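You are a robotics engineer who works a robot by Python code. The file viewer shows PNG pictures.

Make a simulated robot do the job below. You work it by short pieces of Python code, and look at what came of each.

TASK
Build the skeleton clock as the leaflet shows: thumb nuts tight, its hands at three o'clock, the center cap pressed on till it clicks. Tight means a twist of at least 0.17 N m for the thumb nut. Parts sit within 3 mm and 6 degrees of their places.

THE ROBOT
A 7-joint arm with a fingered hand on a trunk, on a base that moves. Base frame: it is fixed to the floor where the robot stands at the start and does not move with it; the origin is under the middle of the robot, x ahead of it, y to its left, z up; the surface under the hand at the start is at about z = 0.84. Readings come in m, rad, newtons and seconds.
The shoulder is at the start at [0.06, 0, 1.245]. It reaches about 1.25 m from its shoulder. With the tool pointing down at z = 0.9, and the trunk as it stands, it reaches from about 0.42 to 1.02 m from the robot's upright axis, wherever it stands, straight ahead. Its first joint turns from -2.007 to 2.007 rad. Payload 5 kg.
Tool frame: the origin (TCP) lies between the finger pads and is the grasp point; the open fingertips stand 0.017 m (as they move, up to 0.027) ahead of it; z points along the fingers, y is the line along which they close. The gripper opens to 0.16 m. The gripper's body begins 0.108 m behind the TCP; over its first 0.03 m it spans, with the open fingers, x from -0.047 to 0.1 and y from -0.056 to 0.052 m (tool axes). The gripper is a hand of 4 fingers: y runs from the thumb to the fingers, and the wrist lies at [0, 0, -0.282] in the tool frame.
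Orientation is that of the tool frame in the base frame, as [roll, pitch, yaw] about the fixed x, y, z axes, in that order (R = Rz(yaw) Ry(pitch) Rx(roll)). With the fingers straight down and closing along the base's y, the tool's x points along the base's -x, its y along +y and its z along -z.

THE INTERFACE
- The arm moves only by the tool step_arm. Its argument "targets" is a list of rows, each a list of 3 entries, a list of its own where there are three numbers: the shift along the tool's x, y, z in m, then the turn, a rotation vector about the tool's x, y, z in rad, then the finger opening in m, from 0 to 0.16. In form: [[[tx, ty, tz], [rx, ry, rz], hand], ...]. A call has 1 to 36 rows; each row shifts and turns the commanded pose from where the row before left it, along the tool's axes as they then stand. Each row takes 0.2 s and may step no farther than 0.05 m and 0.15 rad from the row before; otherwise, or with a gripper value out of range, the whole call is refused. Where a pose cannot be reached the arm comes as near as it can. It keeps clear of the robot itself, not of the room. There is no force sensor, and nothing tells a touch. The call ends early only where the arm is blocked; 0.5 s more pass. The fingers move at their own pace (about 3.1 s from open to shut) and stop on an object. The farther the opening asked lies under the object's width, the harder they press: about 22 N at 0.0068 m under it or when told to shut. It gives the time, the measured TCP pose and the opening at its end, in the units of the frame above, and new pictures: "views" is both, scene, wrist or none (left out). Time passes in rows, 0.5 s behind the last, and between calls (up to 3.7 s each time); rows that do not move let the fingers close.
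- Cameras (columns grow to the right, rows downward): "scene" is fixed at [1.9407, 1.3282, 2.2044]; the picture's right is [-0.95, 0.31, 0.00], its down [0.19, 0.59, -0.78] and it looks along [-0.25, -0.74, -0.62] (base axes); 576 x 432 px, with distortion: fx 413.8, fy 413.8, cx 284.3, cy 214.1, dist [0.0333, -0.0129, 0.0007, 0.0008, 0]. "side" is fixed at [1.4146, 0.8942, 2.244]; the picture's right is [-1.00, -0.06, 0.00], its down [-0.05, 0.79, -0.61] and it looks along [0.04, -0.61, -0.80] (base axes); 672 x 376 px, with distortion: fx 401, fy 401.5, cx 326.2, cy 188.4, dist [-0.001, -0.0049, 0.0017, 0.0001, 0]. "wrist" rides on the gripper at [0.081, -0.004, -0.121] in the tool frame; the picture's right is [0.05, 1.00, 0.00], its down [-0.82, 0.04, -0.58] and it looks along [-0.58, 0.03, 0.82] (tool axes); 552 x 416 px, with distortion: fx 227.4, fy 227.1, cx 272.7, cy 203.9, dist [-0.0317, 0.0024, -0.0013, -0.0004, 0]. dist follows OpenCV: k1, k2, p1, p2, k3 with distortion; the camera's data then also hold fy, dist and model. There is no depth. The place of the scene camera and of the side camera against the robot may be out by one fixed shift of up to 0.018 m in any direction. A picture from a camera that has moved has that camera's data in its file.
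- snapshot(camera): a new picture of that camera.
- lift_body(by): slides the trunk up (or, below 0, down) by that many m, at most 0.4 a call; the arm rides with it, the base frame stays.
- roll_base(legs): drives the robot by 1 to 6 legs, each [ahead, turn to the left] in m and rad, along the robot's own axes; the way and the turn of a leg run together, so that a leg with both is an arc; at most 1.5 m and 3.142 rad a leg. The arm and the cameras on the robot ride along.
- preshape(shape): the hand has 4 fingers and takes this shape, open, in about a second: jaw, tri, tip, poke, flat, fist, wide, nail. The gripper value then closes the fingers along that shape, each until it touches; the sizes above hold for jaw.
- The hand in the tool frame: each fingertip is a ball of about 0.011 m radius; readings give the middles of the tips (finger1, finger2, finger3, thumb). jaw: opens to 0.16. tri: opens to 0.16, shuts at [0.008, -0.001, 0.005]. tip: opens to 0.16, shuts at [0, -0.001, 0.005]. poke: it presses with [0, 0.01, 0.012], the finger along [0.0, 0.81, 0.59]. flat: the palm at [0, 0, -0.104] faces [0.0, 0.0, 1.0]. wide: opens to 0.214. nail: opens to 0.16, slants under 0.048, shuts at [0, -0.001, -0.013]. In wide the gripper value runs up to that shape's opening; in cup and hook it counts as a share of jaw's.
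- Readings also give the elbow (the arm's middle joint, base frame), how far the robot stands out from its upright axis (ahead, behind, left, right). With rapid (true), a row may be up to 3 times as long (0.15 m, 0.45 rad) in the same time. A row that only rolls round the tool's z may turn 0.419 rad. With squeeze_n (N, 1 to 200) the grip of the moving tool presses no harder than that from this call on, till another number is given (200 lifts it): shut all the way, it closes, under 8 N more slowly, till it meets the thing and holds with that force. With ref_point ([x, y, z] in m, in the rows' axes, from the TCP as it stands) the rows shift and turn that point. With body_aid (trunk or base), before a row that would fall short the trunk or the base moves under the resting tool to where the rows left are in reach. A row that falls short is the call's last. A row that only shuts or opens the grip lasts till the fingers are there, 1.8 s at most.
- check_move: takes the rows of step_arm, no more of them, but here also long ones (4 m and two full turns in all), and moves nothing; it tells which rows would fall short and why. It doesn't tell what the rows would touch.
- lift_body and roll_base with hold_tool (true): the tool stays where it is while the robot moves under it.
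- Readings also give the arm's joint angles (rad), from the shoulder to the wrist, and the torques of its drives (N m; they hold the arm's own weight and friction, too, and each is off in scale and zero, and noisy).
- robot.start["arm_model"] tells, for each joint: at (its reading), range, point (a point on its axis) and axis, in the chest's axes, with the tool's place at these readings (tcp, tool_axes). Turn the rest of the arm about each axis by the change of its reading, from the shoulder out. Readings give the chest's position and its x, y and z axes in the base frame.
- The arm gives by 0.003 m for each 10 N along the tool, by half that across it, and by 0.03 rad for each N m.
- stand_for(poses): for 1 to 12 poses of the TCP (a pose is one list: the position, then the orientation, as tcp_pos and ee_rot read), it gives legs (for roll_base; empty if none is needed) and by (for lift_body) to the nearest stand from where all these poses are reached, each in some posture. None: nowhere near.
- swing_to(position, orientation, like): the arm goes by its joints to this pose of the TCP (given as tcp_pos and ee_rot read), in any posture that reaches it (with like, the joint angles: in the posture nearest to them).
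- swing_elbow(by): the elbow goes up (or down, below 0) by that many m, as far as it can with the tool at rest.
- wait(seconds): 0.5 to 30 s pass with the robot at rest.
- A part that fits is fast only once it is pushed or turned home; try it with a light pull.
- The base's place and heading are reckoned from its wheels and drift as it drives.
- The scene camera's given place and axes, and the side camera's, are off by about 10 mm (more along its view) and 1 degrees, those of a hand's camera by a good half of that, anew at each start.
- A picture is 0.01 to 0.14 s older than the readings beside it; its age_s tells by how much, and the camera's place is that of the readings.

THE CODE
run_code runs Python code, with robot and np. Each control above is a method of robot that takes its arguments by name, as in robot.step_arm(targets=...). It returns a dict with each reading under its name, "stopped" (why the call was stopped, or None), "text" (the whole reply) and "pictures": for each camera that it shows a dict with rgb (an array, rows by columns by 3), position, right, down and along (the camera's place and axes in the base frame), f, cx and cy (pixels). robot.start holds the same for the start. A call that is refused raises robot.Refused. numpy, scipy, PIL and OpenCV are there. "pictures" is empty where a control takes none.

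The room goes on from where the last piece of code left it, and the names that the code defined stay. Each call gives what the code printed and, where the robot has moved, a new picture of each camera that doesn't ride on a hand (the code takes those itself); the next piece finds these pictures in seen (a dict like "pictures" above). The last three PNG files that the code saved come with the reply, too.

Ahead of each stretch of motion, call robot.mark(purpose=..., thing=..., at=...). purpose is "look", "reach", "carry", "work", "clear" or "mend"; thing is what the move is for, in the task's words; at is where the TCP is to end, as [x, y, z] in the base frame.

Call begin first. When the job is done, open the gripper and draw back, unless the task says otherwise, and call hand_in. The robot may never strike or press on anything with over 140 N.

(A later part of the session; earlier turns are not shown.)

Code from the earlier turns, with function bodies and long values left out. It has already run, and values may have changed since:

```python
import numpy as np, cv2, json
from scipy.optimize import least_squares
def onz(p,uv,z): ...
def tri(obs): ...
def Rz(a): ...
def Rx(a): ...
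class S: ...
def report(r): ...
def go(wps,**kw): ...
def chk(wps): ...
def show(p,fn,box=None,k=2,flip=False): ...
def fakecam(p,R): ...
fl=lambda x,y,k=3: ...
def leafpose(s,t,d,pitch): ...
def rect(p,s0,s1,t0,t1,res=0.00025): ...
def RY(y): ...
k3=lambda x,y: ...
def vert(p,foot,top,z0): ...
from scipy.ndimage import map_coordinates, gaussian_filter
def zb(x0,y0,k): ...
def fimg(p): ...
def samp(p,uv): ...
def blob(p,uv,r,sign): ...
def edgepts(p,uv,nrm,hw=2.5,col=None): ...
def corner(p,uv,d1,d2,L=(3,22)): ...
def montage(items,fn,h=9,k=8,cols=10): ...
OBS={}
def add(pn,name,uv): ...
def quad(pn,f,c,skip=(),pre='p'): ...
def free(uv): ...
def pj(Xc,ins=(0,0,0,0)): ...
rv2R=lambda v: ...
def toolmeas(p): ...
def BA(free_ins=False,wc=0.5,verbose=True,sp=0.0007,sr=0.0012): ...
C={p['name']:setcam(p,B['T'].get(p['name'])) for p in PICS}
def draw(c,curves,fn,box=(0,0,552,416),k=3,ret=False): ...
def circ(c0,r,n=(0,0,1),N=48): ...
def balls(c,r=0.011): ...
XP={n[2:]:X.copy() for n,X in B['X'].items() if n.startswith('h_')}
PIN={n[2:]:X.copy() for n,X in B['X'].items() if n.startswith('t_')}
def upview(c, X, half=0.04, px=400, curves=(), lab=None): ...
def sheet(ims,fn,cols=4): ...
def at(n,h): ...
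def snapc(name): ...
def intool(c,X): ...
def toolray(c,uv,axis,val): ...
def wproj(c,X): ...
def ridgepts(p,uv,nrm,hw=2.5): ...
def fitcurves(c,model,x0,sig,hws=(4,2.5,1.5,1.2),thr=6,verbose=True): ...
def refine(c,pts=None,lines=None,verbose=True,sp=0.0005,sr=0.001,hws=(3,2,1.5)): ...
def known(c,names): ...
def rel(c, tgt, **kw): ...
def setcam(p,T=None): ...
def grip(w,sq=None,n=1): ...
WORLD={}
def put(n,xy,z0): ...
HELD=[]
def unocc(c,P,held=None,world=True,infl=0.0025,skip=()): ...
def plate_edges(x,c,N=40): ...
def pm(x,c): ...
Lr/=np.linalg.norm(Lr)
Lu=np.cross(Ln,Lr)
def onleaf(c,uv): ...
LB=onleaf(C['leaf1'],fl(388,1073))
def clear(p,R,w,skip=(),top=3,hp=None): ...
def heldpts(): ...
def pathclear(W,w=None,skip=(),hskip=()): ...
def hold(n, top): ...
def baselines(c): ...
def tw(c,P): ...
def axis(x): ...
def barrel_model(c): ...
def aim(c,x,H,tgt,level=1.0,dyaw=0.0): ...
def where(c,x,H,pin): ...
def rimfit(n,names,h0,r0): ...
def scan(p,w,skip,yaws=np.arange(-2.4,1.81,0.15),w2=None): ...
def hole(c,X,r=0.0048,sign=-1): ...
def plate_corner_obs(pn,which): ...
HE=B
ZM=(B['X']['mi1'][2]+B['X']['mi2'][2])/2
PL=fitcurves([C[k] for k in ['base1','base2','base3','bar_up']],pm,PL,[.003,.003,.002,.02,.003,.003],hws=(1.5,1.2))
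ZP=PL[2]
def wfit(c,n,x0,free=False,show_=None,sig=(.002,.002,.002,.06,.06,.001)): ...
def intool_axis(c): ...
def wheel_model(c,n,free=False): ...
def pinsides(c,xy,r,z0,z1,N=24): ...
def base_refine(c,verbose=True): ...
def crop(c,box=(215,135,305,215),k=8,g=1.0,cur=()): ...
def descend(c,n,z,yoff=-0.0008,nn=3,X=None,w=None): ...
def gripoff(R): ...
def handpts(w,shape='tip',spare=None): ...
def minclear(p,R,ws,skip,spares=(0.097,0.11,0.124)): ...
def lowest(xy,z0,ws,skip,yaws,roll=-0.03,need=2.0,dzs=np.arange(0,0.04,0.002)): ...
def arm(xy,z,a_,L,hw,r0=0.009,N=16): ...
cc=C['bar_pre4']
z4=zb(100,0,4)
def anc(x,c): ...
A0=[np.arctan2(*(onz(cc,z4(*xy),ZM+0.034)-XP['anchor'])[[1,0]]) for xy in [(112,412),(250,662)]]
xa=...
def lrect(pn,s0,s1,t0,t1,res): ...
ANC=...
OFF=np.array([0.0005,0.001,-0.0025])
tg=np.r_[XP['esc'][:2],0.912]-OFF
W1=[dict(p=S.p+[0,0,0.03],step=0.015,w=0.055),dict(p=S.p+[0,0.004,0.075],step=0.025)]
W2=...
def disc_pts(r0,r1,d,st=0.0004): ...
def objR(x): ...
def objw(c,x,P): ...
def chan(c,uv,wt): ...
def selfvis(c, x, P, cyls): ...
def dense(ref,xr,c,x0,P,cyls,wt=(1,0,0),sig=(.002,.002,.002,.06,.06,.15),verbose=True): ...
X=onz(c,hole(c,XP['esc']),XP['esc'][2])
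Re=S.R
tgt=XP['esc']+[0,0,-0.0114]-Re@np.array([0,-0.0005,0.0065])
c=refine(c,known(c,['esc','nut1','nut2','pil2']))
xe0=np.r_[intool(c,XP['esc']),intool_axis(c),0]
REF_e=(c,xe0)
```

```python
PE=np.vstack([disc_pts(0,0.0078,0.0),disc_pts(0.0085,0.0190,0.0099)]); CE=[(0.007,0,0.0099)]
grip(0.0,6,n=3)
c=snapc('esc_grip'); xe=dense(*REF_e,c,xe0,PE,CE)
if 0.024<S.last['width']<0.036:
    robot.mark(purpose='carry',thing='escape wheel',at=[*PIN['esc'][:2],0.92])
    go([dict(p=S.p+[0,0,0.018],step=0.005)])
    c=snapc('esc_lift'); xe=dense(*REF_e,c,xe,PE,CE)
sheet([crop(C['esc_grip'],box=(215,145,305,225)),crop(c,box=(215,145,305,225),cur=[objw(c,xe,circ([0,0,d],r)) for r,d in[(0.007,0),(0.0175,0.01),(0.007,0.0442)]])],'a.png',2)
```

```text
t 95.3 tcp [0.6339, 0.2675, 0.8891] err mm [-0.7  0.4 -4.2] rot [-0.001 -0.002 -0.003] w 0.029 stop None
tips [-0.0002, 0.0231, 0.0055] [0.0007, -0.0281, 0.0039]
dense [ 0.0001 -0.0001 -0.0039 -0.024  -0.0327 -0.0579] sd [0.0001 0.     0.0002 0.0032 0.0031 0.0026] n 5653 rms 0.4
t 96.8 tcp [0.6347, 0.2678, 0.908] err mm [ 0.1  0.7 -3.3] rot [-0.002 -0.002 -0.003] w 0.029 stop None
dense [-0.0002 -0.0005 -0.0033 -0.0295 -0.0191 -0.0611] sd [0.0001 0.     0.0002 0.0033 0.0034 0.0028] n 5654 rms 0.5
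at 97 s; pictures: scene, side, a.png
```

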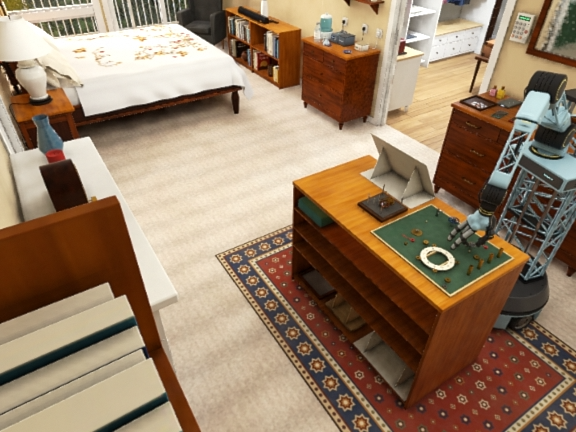

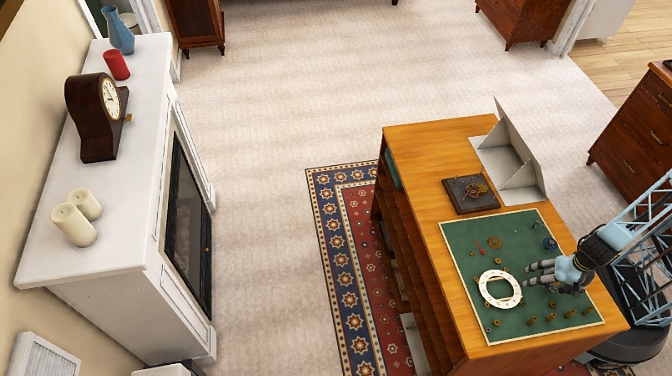

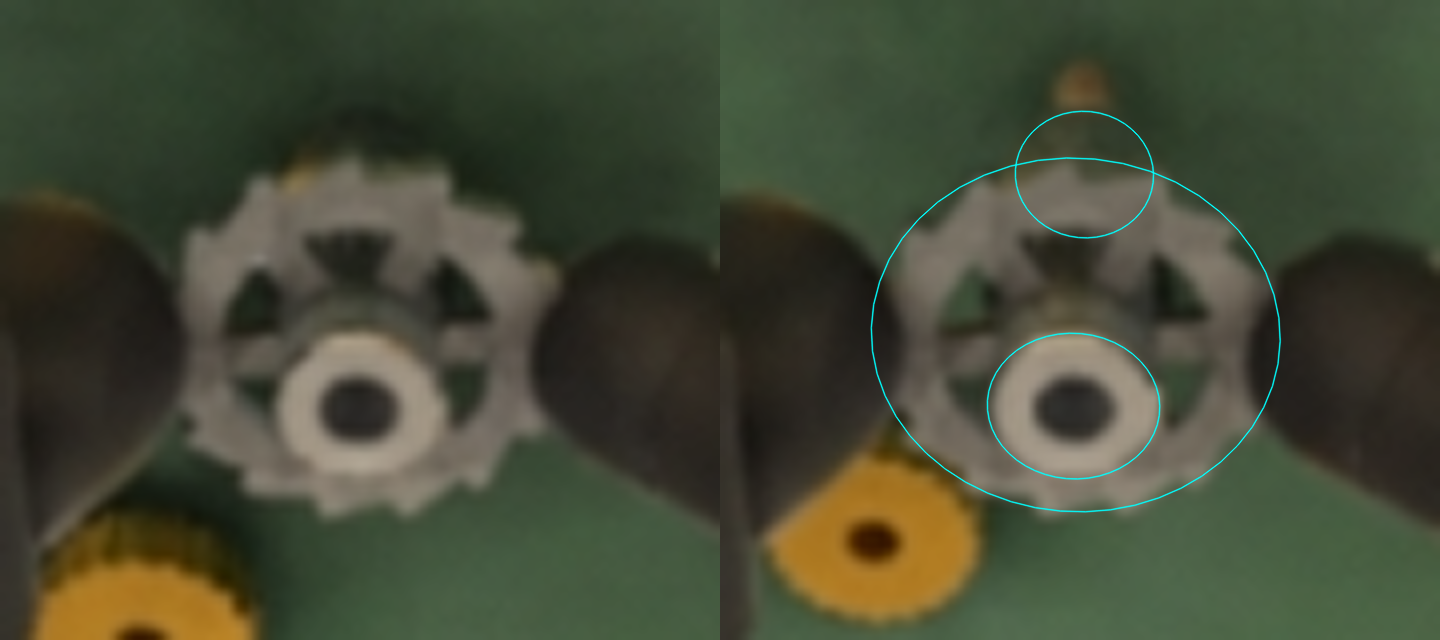

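```python
WORLD['esc']=[(*XP['esc'][:2],0.003,ZM,ZM+0.011)]; WORLD['peg_esc']=WORLD.pop('esc'); hold('esc',xe[:3]); pc=PIN['esc']
xe_l=xe.copy()
W=[dict(p=S.p+[0.008,-0.012,0.03],step=0.018),dict(p=[0.80,0.0,0.995]),dict(p=[pc[0]+0.0005,pc[1]+0.001,0.992],step=0.04),dict(p=[pc[0],pc[1]-0.0005,0.963],step=0.011)]
if pathclear(W)>4:
    go(W); c=snapc('esc_hover'); c=base_refine(c)
    xe=dense(*REF_e,c,xe,PE,CE); where(c,xe,0.0442,pc); where(c,xe_l,0.0442,pc)
    sheet([crop(C['esc_lift'],box=(215,145,305,225)),crop(c,box=(215,145,305,225))],'b.png',2)
    draw(c,plate_edges(PL,c)+[[X] for X in PIN.values()],'a.png',box=(100,0,450,340),k=4)
```

```text
[0.643 0.255 0.941] (43.3, 'dial', 'f10') (20.0, 'peg_esc', 'held')
[0.8   0.    0.995] (64.7, 'dial', 'f10') (43.9, 'peg_esc', 'held')
[ 0.873 -0.169  0.992] (25.5, 'pin_ctr', 'th0') (29.2, 'pin_ctr', 'held')
[ 0.872 -0.171  0.963] (5.8, 'pin_ctr', 'th0') (15.2, 'pin_esc', 'held')
t 100.7 tcp [0.8726, -0.1694, 0.9598] err mm [ 0.6  1.3 -3.2] rot [-0.    -0.001 -0.001] w 0.0292 stop None
refine [-1.08 -0.02 -0.17] [-0.8 -0.5  0.4] pts {} lines [40, 40, 22, 17, 12] med 0.32
dense [ 0.0014 -0.0004 -0.0052 -0.0441 -0.0357 -0.0702] sd [0.0001 0.     0.0002 0.0034 0.0034 0.0028] n 5627 rms 0.6
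bottom-pin mm [-0.85  1.91 13.66] top-pin [-0.02  3.73] tilt [-0.019 -0.041] bottom above plate 55.5
bottom-pin mm [-0.51  0.79 11.68] top-pin [-0.59  2.25] tilt [ 0.002 -0.033] bottom above plate 53.5
at 101 s; pictures: scene, side, b.png, a.png
```

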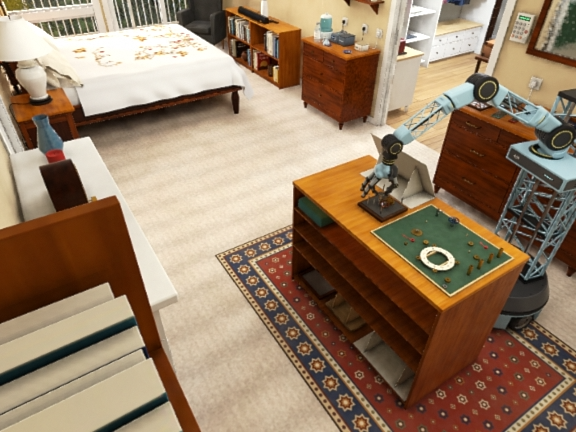

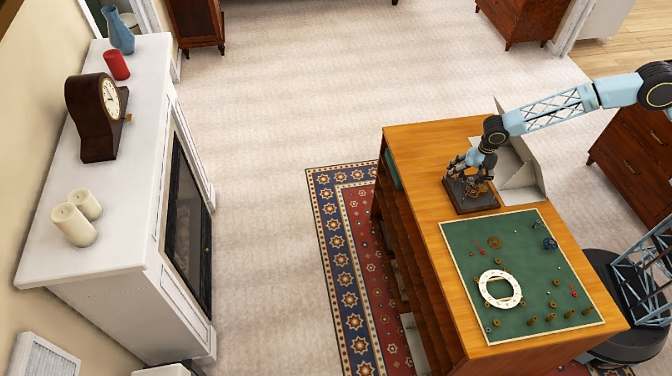

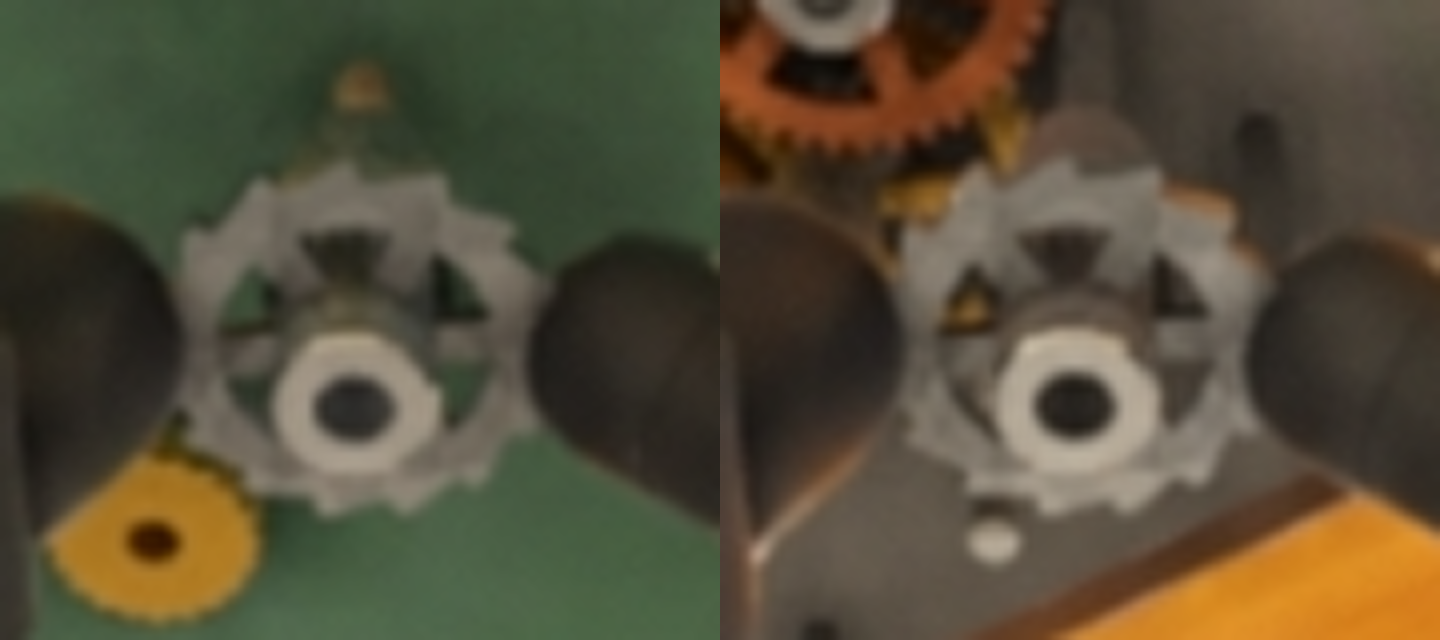

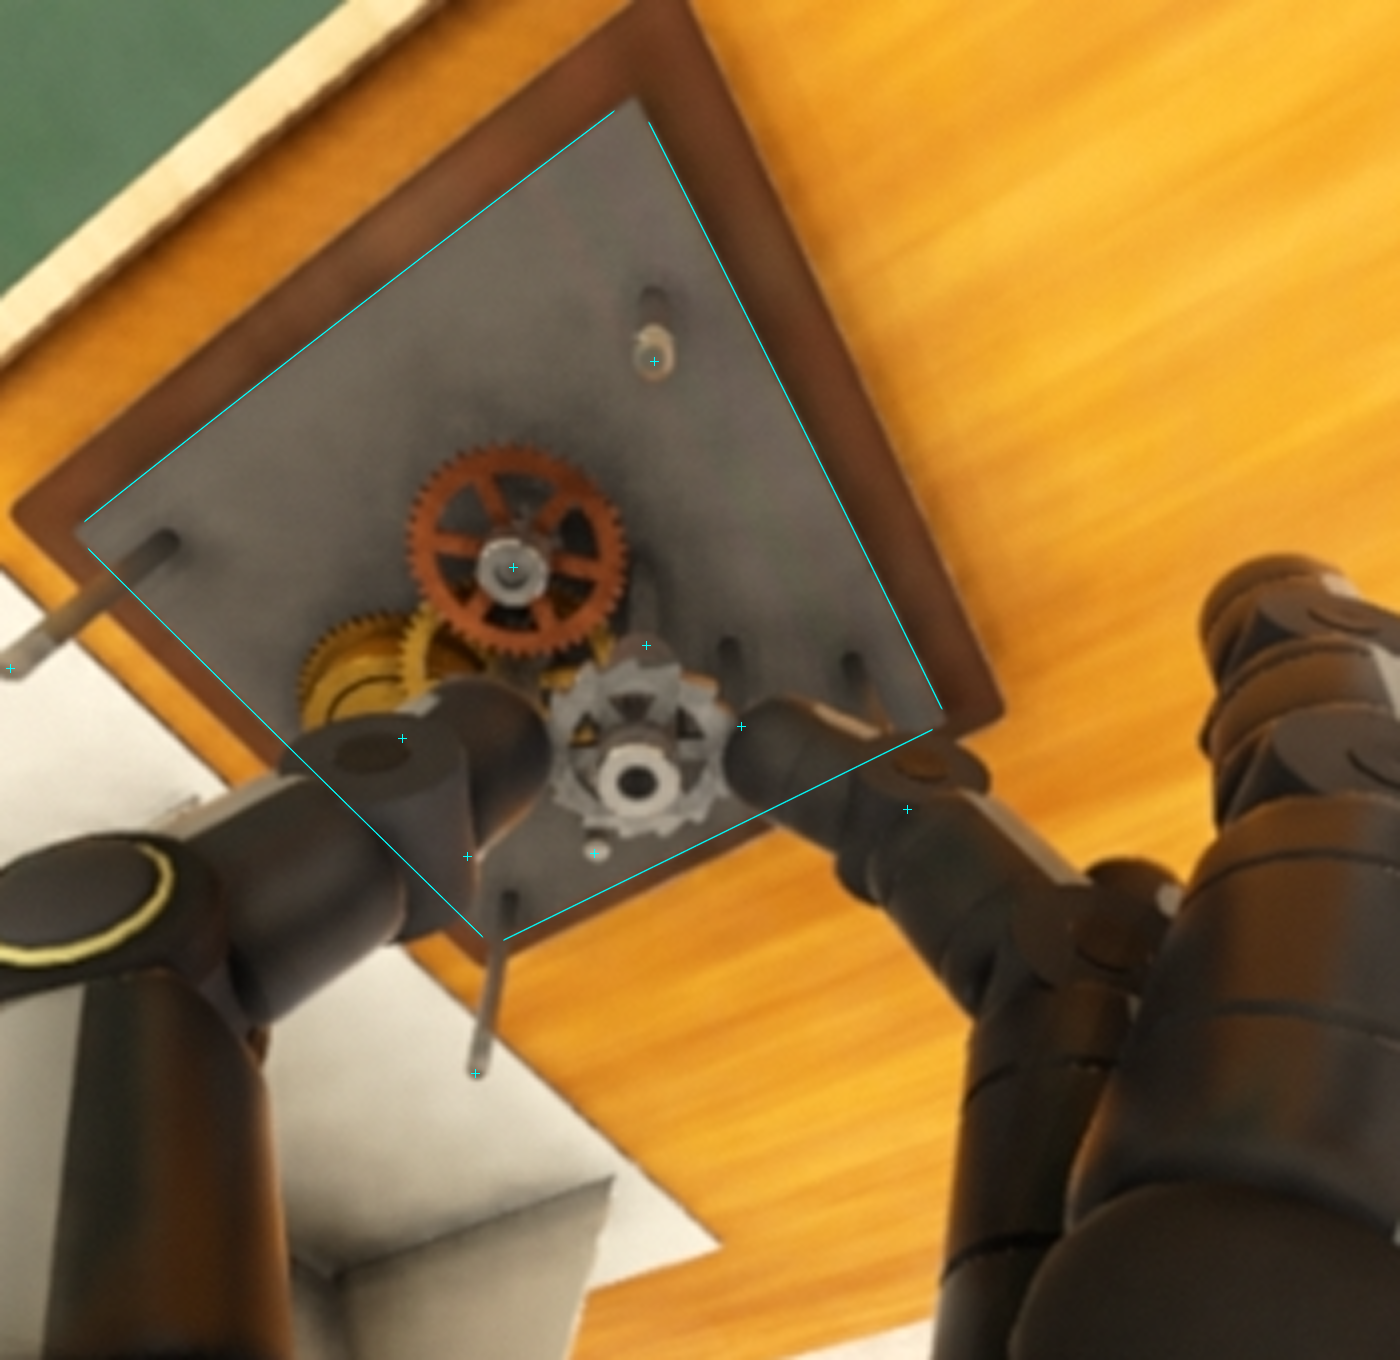

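```python
xe=xe_l.copy(); xe[3]=-0.024; xe[4]=-0.024
A=aim(c,xe,0.0442,pc+[0,0,0.003],dyaw=-0.03)
for dz in (0,-0.01,-0.02,-0.025,-0.028): print(dz,clear(A['p']+OFF+[0,0,dz],A['R'],0.029,skip=['pin_esc'],top=3))
go([dict(A,n=3)]); c=snapc('esc_low'); c=base_refine(c); where(c,xe,0.0442,pc)
sheet([crop(C['esc_hover'],box=(215,145,305,225)),crop(c,box=(215,145,305,225),cur=[objw(c,xe,circ([0,0,0.0442],0.007))]+pinsides(c,pc[:2],0.0028,ZP,pc[2]))],'b.png',2)
```

```text
0 [(4.4, 'pin_ctr', 'th0'), (21.8, 'pin_sTR', 'f20'), (31.4, 'pin_anchor', 'f20')]
-0.01 [(3.3, 'pin_ctr', 'th0'), (15.9, 'pin_sTR', 'f20'), (22.2, 'pin_anchor', 'f20')]
-0.02 [(2.9, 'pin_ctr', 'th0'), (10.6, 'pin_sTR', 'f20'), (12.6, 'copper', 'th0')]
-0.025 [(2.9, 'pin_ctr', 'th0'), (7.9, 'copper', 'th0'), (8.2, 'pin_sTR', 'f20')]
-0.028 [(2.9, 'pin_ctr', 'th0'), (5.1, 'copper', 'th0'), (7.3, 'pin_sTR', 'f20')]
t 101.7 tcp [0.873, -0.1711, 0.9511] err mm [ 0.4  1.8 -3.2] rot [ 0.003  0.002 -0.   ] w 0.0292 stop None
refine [-0.74  0.16 -0.23] [-0.5 -0.5  0.1] pts {} lines [40, 40, 23, 17, 6] med 0.31
bottom-pin mm [-0.42  0.57  3.09] top-pin [-0.3   0.43] tilt [-0.003  0.003] bottom above plate 44.9
at 102 s; pictures: scene, side, b.png
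```

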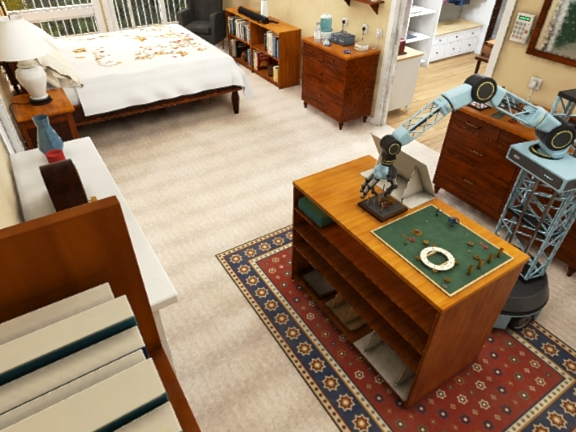

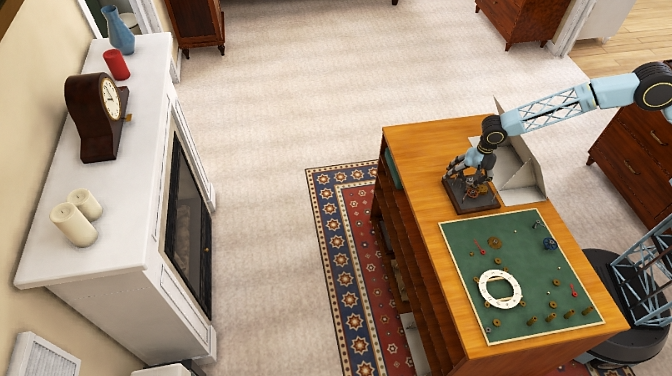

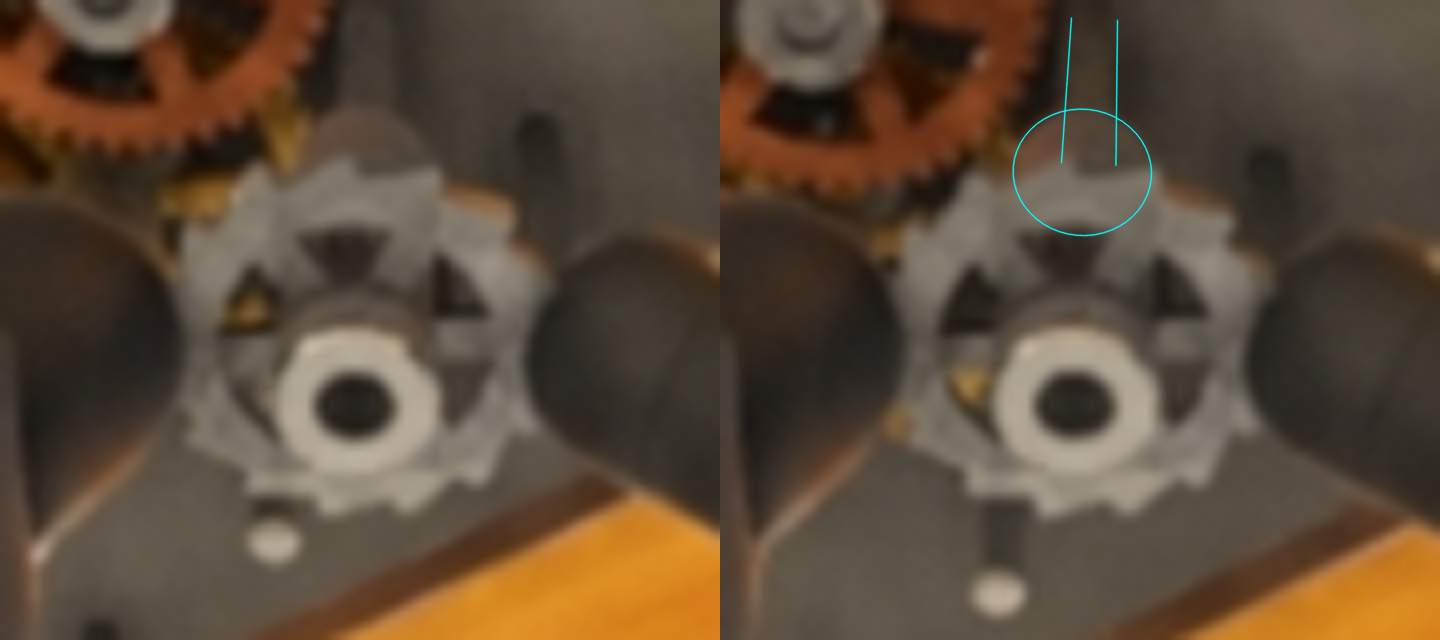

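```python
go([dict(p=S.p+[0.0003,-0.0003,-0.002]),dict(p=S.p+[0.0003,-0.0003,-0.010],n=3)])
c1=c; c=snapc('esc_in'); c=base_refine(c); where(c,xe,0.0442,pc)
x=dense(c1,xe,c,xe,PE,CE,sig=(.002,.002,.0005,.06,.06,.1)); where(c,x,0.0442,pc)
sheet([crop(c1,box=(215,145,305,225)),crop(c,box=(215,145,305,225))],'b.png',2)
```

```text
t 102.9 tcp [0.8719, -0.1714, 0.9413] err mm [-1.   1.8 -3. ] rot [ 0.002  0.002 -0.   ] w 0.0292 stop None
refine [-0.23 -0.48  0.51] [-0.6 -0.3  0.8] pts {} lines [40, 40, 23, 17, 0] med 0.23
bottom-pin mm [-0.66 -1.   -5.95] top-pin [-0.52 -1.15] tilt [-0.003  0.004] bottom above plate 35.9
dense [-0.0007 -0.0004 -0.0031  0.0046 -0.0361 -0.0607] sd [0.0001 0.     0.0002 0.0026 0.0028 0.0022] n 5691 rms 0.22
bottom-pin mm [-0.76 -0.1  -6.14] top-pin [-0.57 -1.62] tilt [-0.004  0.035] bottom above plate 35.7
at 103 s; pictures: scene, side, b.png
```

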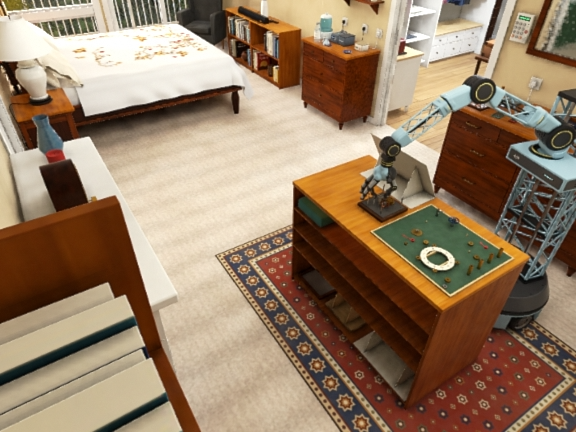

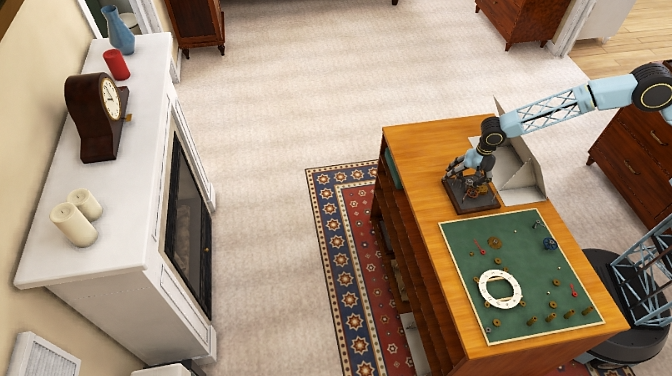

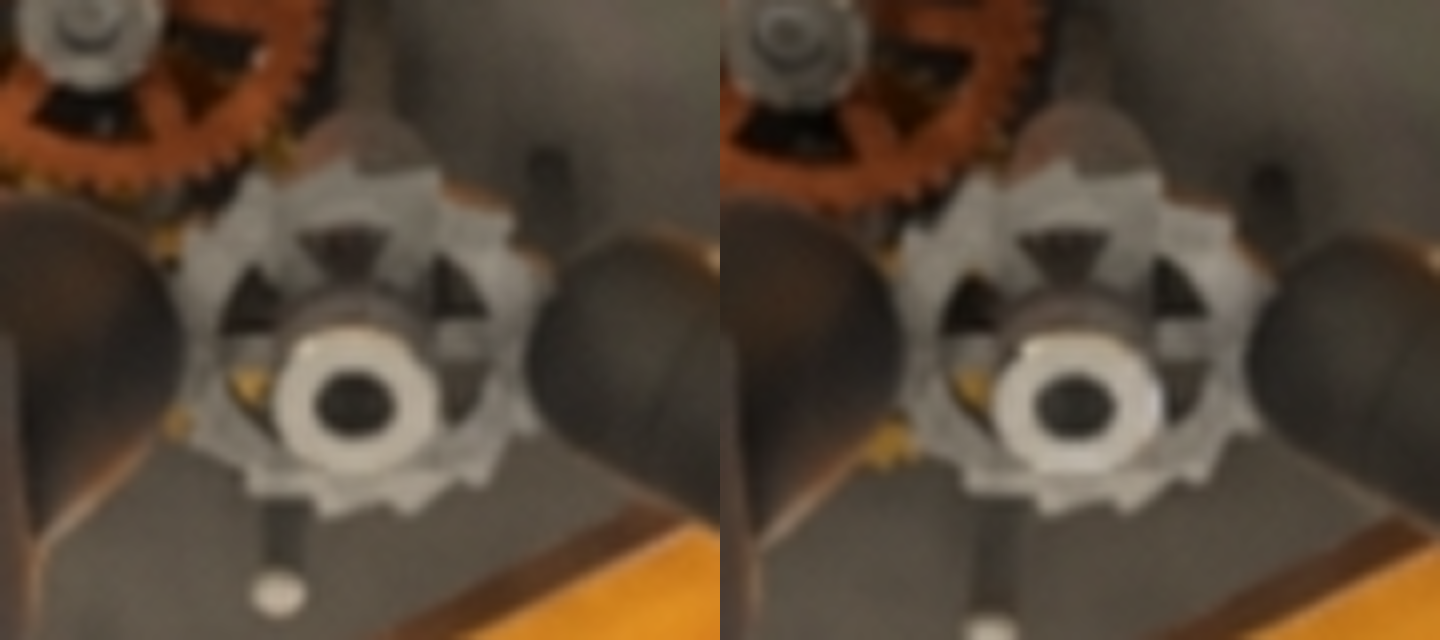

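```python
go([dict(p=S.p+[0.0004,0.0011,-0.004]),dict(p=S.p+[0.0004,0.0011,-0.0205],step=0.0055)])
c=snapc('esc_mid'); c=base_refine(c); x=dense(c1,xe,c,xe,PE,CE,sig=(.002,.002,.0005,.06,.06,.1)); b_=where(c,x,0.0442,pc)
print(clear(c['T'][0],c['T'][1],0.04,skip=['pin_esc']))
if b_[2]-ZP<0.019:
    robot.mark(purpose='clear',thing='escape wheel',at=[pc[0],pc[1],0.98])
    grip(0.040); HELD[:]=[]; put('esc',pc,ZP)
    c=snapc('esc_rel'); c=base_refine(c)
draw(c,[circ(np.r_[pc[:2],ZP+0.0442],0.007),circ(np.r_[pc[:2],ZP+0.0343],0.0175)],'a.png',box=(170,80,380,270),k=5)
```

```text
t 104.1 tcp [0.8728, -0.1701, 0.9223] err mm [-0.5  2.  -1.5] rot [0.005 0.003 0.001] w 0.0295 stop None
refine [-0.78 -0.21  0.34] [-3.4 -0.4 -0.2] pts {} lines [40, 36, 26, 12, 0] med 0.27
dense [-0.0006  0.     -0.0027 -0.048  -0.0418 -0.0747] sd [0.0001 0.     0.0002 0.0029 0.003  0.0023] n 5691 rms 0.35
bottom-pin mm [ -0.88  -0.39 -25.71] top-pin [0.41 0.19] tilt [-0.029 -0.013] bottom above plate 16.1
[(3.6, 'copper', 'th0'), (6.5, 'pin_ctr', 'th0'), (7.5, 'pin_sTR', 'f20')]
t 105.7 tcp [0.8745, -0.1713, 0.9211] err mm [ 1.2  0.8 -2.7] rot [ 0.005  0.002 -0.   ] w 0.0417 stop None
tips [0.0002, 0.0311, 0.0063] [0.0001, -0.0333, 0.004]
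refine [-1.55 -0.03  0.29] [-1.1 -0.8  0.6] pts {} lines [40, 35, 28, 12, 0] med 0.29
at 106 s; pictures: scene, side, a.png
```

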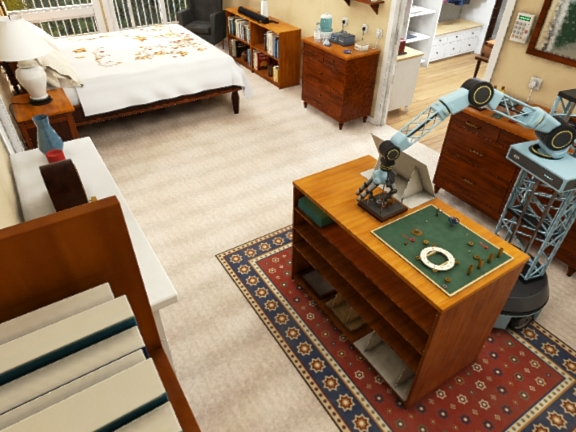

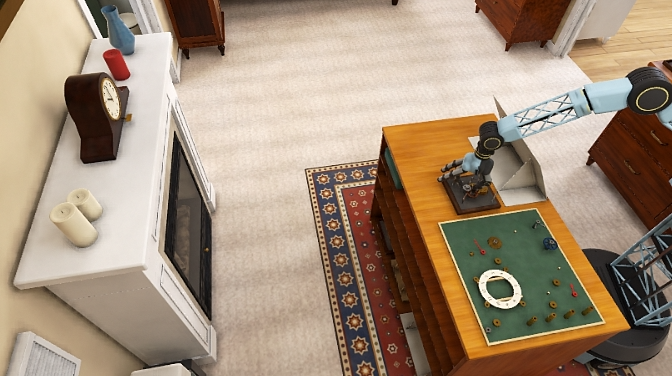

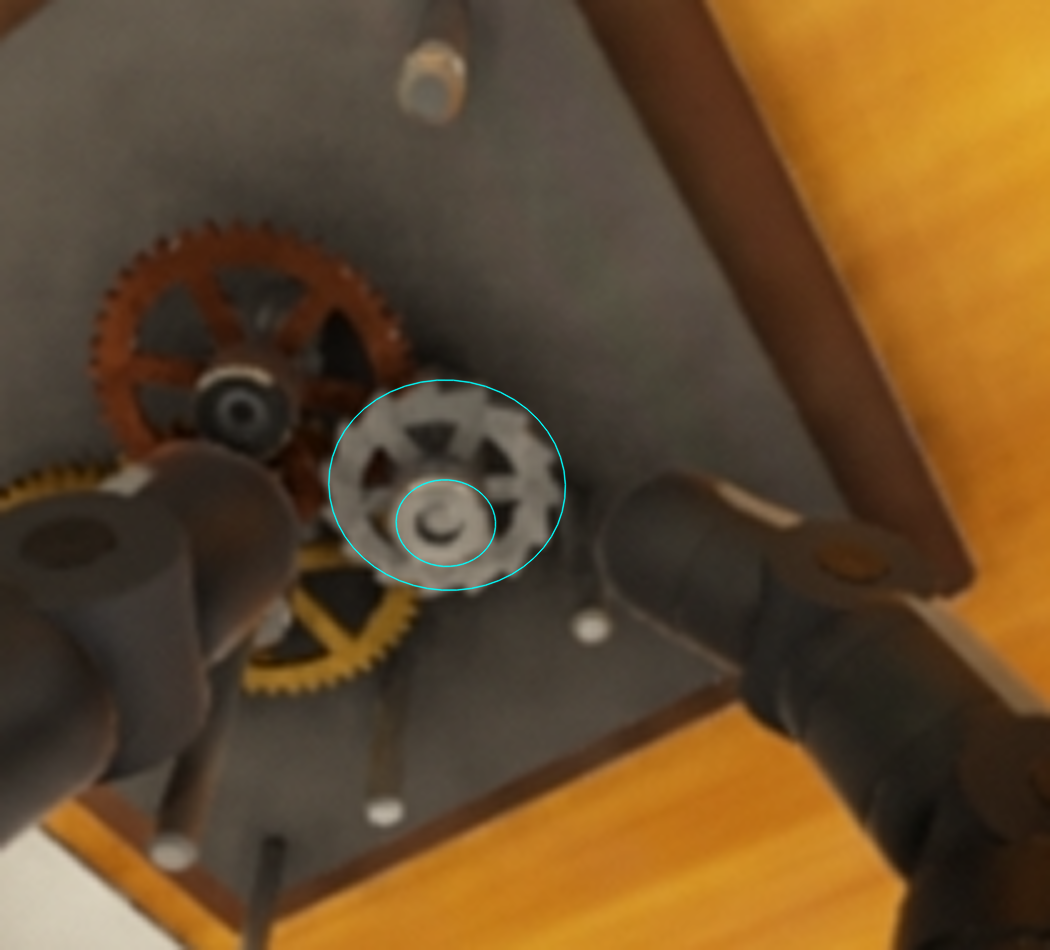

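```python
for nm in ['bar_up','cen_hover','cen_up','cop_hover','cop_seat','cop_up','esc_hover','esc_low','esc_rel']:
    cc=C[nm]; out={}
    for n in ['anchor','minute','ctr','esc','third']:
        if unocc(cc,[PIN[n]],held=[(0,0,0.03,0,0.04)] if 'hover' in nm or 'low' in nm else [],world=False)[0]:
            uv=wproj(cc,PIN[n])[0]; out[n]=np.round(blob(cc,uv,4,1)-uv,1).tolist()
    print(nm,out,np.round((cc['T'][0]-cc['T0'][0])*1e3,1))
_hp3=handpts
def handpts(w,shape='tip',spare=None):
    H,L=_hp3(w,spare=spare); y=w/2+0.0115
    return np.vstack([H,[[0,y+0.001,0.0125,0.008],[0,-y-0.003,0.0105,0.009]]]),L+['fnail','tnail']
BIS0=(ANC[0]+ANC[1])/2; HALF=(ANC[0]-ANC[1])/2; BIS1=np.arctan2(*(PIN['esc']-PIN['anchor'])[[1,0]]); print(BIS0,BIS1,HALF)
def anchor_cyls(xy,z0,bis): return [(xy[0],xy[1],0.007,z0,z0+0.044)]+[(xy[0]+r*np.cos(bis+s*HALF),xy[1]+r*np.sin(bis+s*HALF),0.0028,z0+0.032,z0+0.0357) for s in(1,-1) for r in np.arange(0.008,0.0295,0.002)]
WORLD['anchor']=anchor_cyls(XP['anchor'],ZM,BIS0)
WORLD['arms']=anchor_cyls(PIN['anchor'],ZP,BIS1)[1:]
for top in (0.002,0.004,0.006):
  for base in (BIS1-np.pi,BIS1-2*np.pi):
    for d in (-0.45,-0.3,-0.15,0,0.15,0.3,0.45):
        yw=base+d
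        if not -3.6<yw<1.4: continue
        p=np.r_[PIN['anchor'][:2],ZP+0.044+top]; R=RY(yw)@Rx(-0.03)
        print(top,round(yw,2),minclear(p,R,(0.010,0.02),['pin_anchor','arms']),'arms',clear(p,R,0.010,skip=[k for k in WORLD if k!='arms'],top=1))
WORLD.pop('arms');
```

```text
bar_up {'anchor': [-0.1, -0.1], 'minute': [0.0, 0.0], 'ctr': [-0.6, -0.9], 'esc': [0.5, 0.1]} [-0.3 -0.1 -0. ]
cen_hover {'anchor': [-0.2, -1.3], 'minute': [-0.9, -0.8]} [-0.   0.4  0.3]
cen_up {'anchor': [0.1, -0.3], 'minute': [-3.0, -1.5], 'ctr': [-0.1, -0.9], 'third': [-0.3, 0.5]} [ 0.5  0.3 -0.7]
cop_hover {'minute': [0.7, -0.2], 'ctr': [0.7, -1.2]} [-0.1 -0.3 -0.5]
cop_seat {'anchor': [0.0, 0.2], 'minute': [1.1, -0.2], 'ctr': [0.5, -1.2], 'esc': [-0.5, 0.6], 'third': [-0.8, -4.7]} [-0.5 -0.  -0. ]
cop_up {'minute': [0.8, -0.2], 'ctr': [0.5, -1.3], 'esc': [-0.1, -0.2], 'third': [-0.6, -3.4]} [-0.5 -0.1 -1. ]
esc_hover {} [-1.1 -0.  -0.2]
esc_low {} [-0.7  0.2 -0.2]
esc_rel {'anchor': [-0.3, 0.4], 'minute': [1.3, -0.1], 'ctr': [0.4, -1.1], 'esc': [3.0, -2.6], 'third': [-0.5, -1.3]} [-1.5 -0.   0.3]
1.7972522407262104 2.090552509396388 0.7594507380703845
0.002 -1.5 (-0.5, 'esc', 'th0') arms [(-5.6, 'arms', 'th0')]
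0.002 -1.35 (0.1, 'pin_minute', 'th0') arms [(-4.1, 'arms', 'th0')]
0.002 -1.2 (-1.1, 'pin_minute', 'th0') arms [(-2.2, 'arms', 'th0')]
0.002 -1.05 (-0.5, 'pin_minute', 'th0') arms [(-1.2, 'arms', 'f20')]
0.002 -0.9 (1.7, 'pin_minute', 'th0') arms [(-2.7, 'arms', 'f20')]
0.002 -0.75 (2.1, 'esc', 'f20') arms [(-4.2, 'arms', 'f20')]
0.002 -0.6 (0.1, 'esc', 'f20') arms [(-5.5, 'arms', 'f20')]
0.004 -1.5 (-0.1, 'pin_sTR', 'f20') arms [(-4.8, 'arms', 'tnail')]
0.004 -1.35 (1.0, 'pin_minute', 'th0') arms [(-2.6, 'arms', 'th0')]
0.004 -1.2 (-0.1, 'pin_minute', 'th0') arms [(-1.0, 'arms', 'th0')]
0.004 -1.05 (0.4, 'pin_minute', 'th0') arms [(-0.1, 'arms', 'f20')]
0.004 -0.9 (2.6, 'pin_minute', 'th0') arms [(-1.4, 'arms', 'f20')]
0.004 -0.75 (3.2, 'esc', 'f20') arms [(-2.7, 'arms', 'f20')]
0.004 -0.6 (1.4, 'esc', 'f20') arms [(-4.4, 'arms', 'fnail')]
0.006 -1.5 (-0.1, 'pin_sTR', 'f20') arms [(-3.9, 'arms', 'tnail')]
0.006 -1.35 (1.9, 'pin_minute', 'th0') arms [(-1.6, 'arms', 'tnail')]
0.006 -1.2 (0.8, 'pin_minute', 'th0') arms [(0.4, 'arms', 'th0')]
0.006 -1.05 (1.3, 'pin_minute', 'th0') arms [(1.3, 'arms', 'f20')]
0.006 -0.9 (3.3, 'pin_minute', 'th0') arms [(0.1, 'arms', 'f20')]
0.006 -0.75 (4.4, 'esc', 'f20') arms [(-1.6, 'arms', 'fnail')]
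0.006 -0.6 (2.3, 'esc', 'fnail') arms [(-3.7, 'arms', 'fnail')]
at 106 s; pictures: none, as the robot has not moved
```

```python
ob=[(C[k],blob(C[k],wproj(C[k],PIN['minute'])[0],4,1)) for k in ['bar_up','cop_hover','cop_seat','cop_up','esc_rel','bar_low','cen_hover','base2']]
X,e=tri(ob); print(X,X-PIN['minute'],[v.tolist() for v in e]); PIN['minute']=X
ob=[(C[k],blob(C[k],wproj(C[k],PIN['anchor'])[0],4,1)) for k in ['bar_up','cop_seat','esc_rel','cen_up','base2','base3']]
X,e=tri(ob); print(X,X-PIN['anchor'],[v.tolist() for v in e]); PIN['anchor']=X
for n,X in PIN.items(): WORLD['pin_'+n]=[(X[0],X[1],0.003,ZP,X[2])]
BIS1=np.arctan2(*(PIN['esc']-PIN['anchor'])[[1,0]])
OFF=np.array([0.0,0.001,-0.0035])
Ra=RY(BIS0-np.pi)@Rx(-0.03); tg=np.r_[XP['anchor'][:2],0.921]-OFF
W1=[dict(p=S.p+[0.001,0.001,0.03],step=0.015,w=0.04),dict(p=S.p+[0,0.004,0.062],step=0.025)]
W2=[dict(p=[0.80,-0.06,0.985],w=0.024),dict(p=[tg[0]+0.008,tg[1],0.96],R=Ra),dict(p=tg+[0,0,0.018],step=0.02),dict(p=tg,step=0.01)]
if pathclear(W1+W2,skip=['esc'])>1:
    go(W1); c=snapc('esc_up'); c=base_refine(c)
    draw(c,[circ(np.r_[PIN['esc'][:2],ZP+0.0442],0.007),circ(np.r_[PIN['esc'][:2],ZP+0.0343],0.0175)],'b.png',box=(160,40,400,260),k=5)
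    robot.mark(purpose='reach',thing='anchor',at=[*XP['anchor'][:2],0.899])
    go(W2)
```

```text
[ 0.8459 -0.2135  0.916 ] [ 0.0006 -0.0004 -0.0007] [[-0.0, 0.1], [-0.0, -0.1], [-0.3, -0.3], [-0.2, -0.0], [-0.4, -0.3], [0.0, -0.1], [0.2, 0.5], [-1.2, 0.4]]
[ 0.8865 -0.1958  0.907 ] [-0.0001 -0.      0.0001] [[0.0, 0.1], [-0.2, -0.1], [0.2, -0.3], [-0.1, 0.3], [-0.1, -0.3], [-0.1, 0.1]]
[ 0.874 -0.171  0.954] (4.4, 'pin_ctr', 'th0') 
[ 0.873 -0.168  0.986] (8.1, 'pin_ctr', 'th0') 
[ 0.8   -0.06   0.985] (24.7, 'pin_ctr', 'tnail') 
[ 0.619 -0.021  0.96 ] (43.2, 'leaflet', 'body') 
[ 0.611 -0.021  0.942] (33.5, 'anchor', 'fnail') 
[ 0.611 -0.021  0.924] (18.3, 'anchor', 'fnail') 
t 107.1 tcp [0.8731, -0.1665, 0.9823] err mm [-0.2  1.6 -3.5] rot [ 0.005  0.002 -0.   ] w 0.0412 stop None
refine [-1.    0.64  0.41] [-0.6 -0.5  0.5] pts {} lines [40, 40, 23, 17, 7] med 0.28
t 109.9 tcp [0.6105, -0.0197, 0.9227] err mm [-0.5  0.9 -1.8] rot [0.001 0.003 0.002] w 0.0233 stop None
at 110 s; pictures: scene, side, b.png
```

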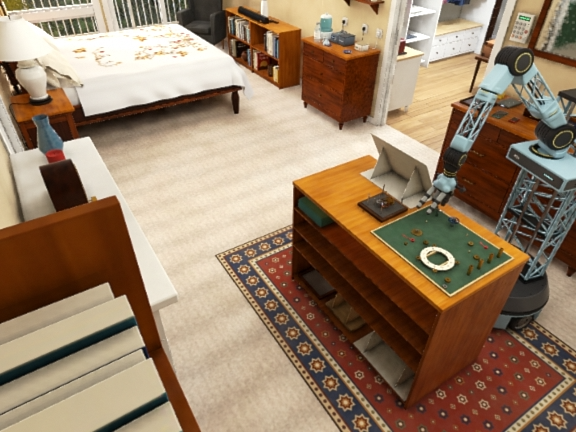

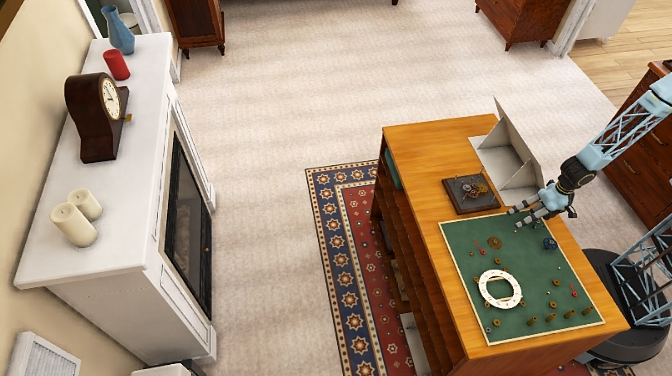

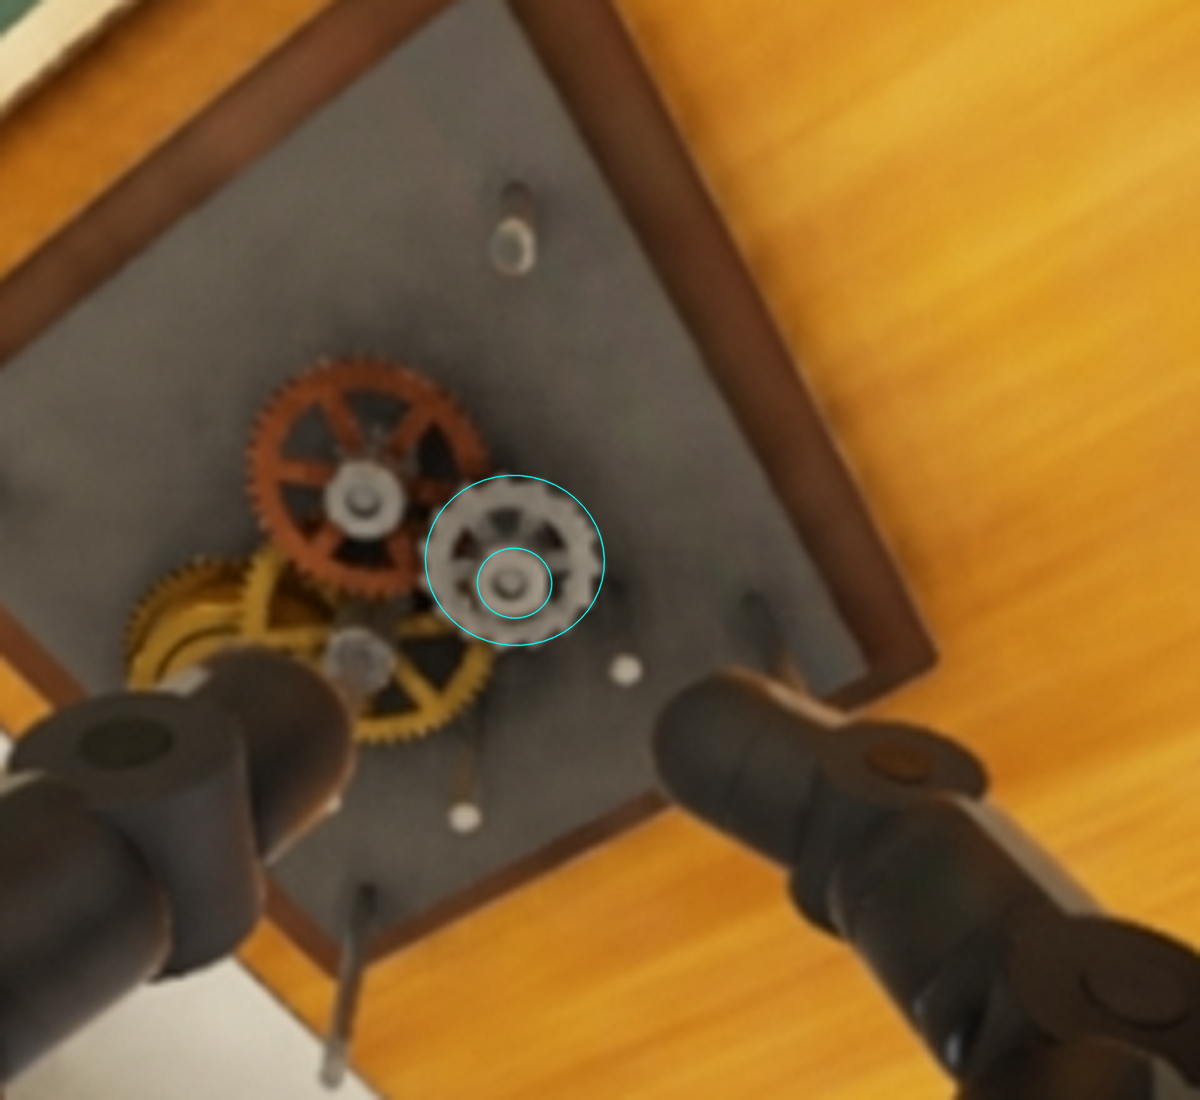

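```python
c=snapc('anc_pre'); c=refine(c,known(c,['anchor','blue']))
draw(c,[circ(XP[n],0.007) for n in ['anchor','blue','hourw']]+[P for P,k,m in anc(ANC,None)],'a.png',k=3)
```

```text
refine [ 0.05 -0.26  0.55] [-0.  -0.   0.4] pts {'anchor': [0.3, 0.2], 'blue': [-0.1, -3.8]} lines [] med 0.85
at 110 s; pictures: a.png
```

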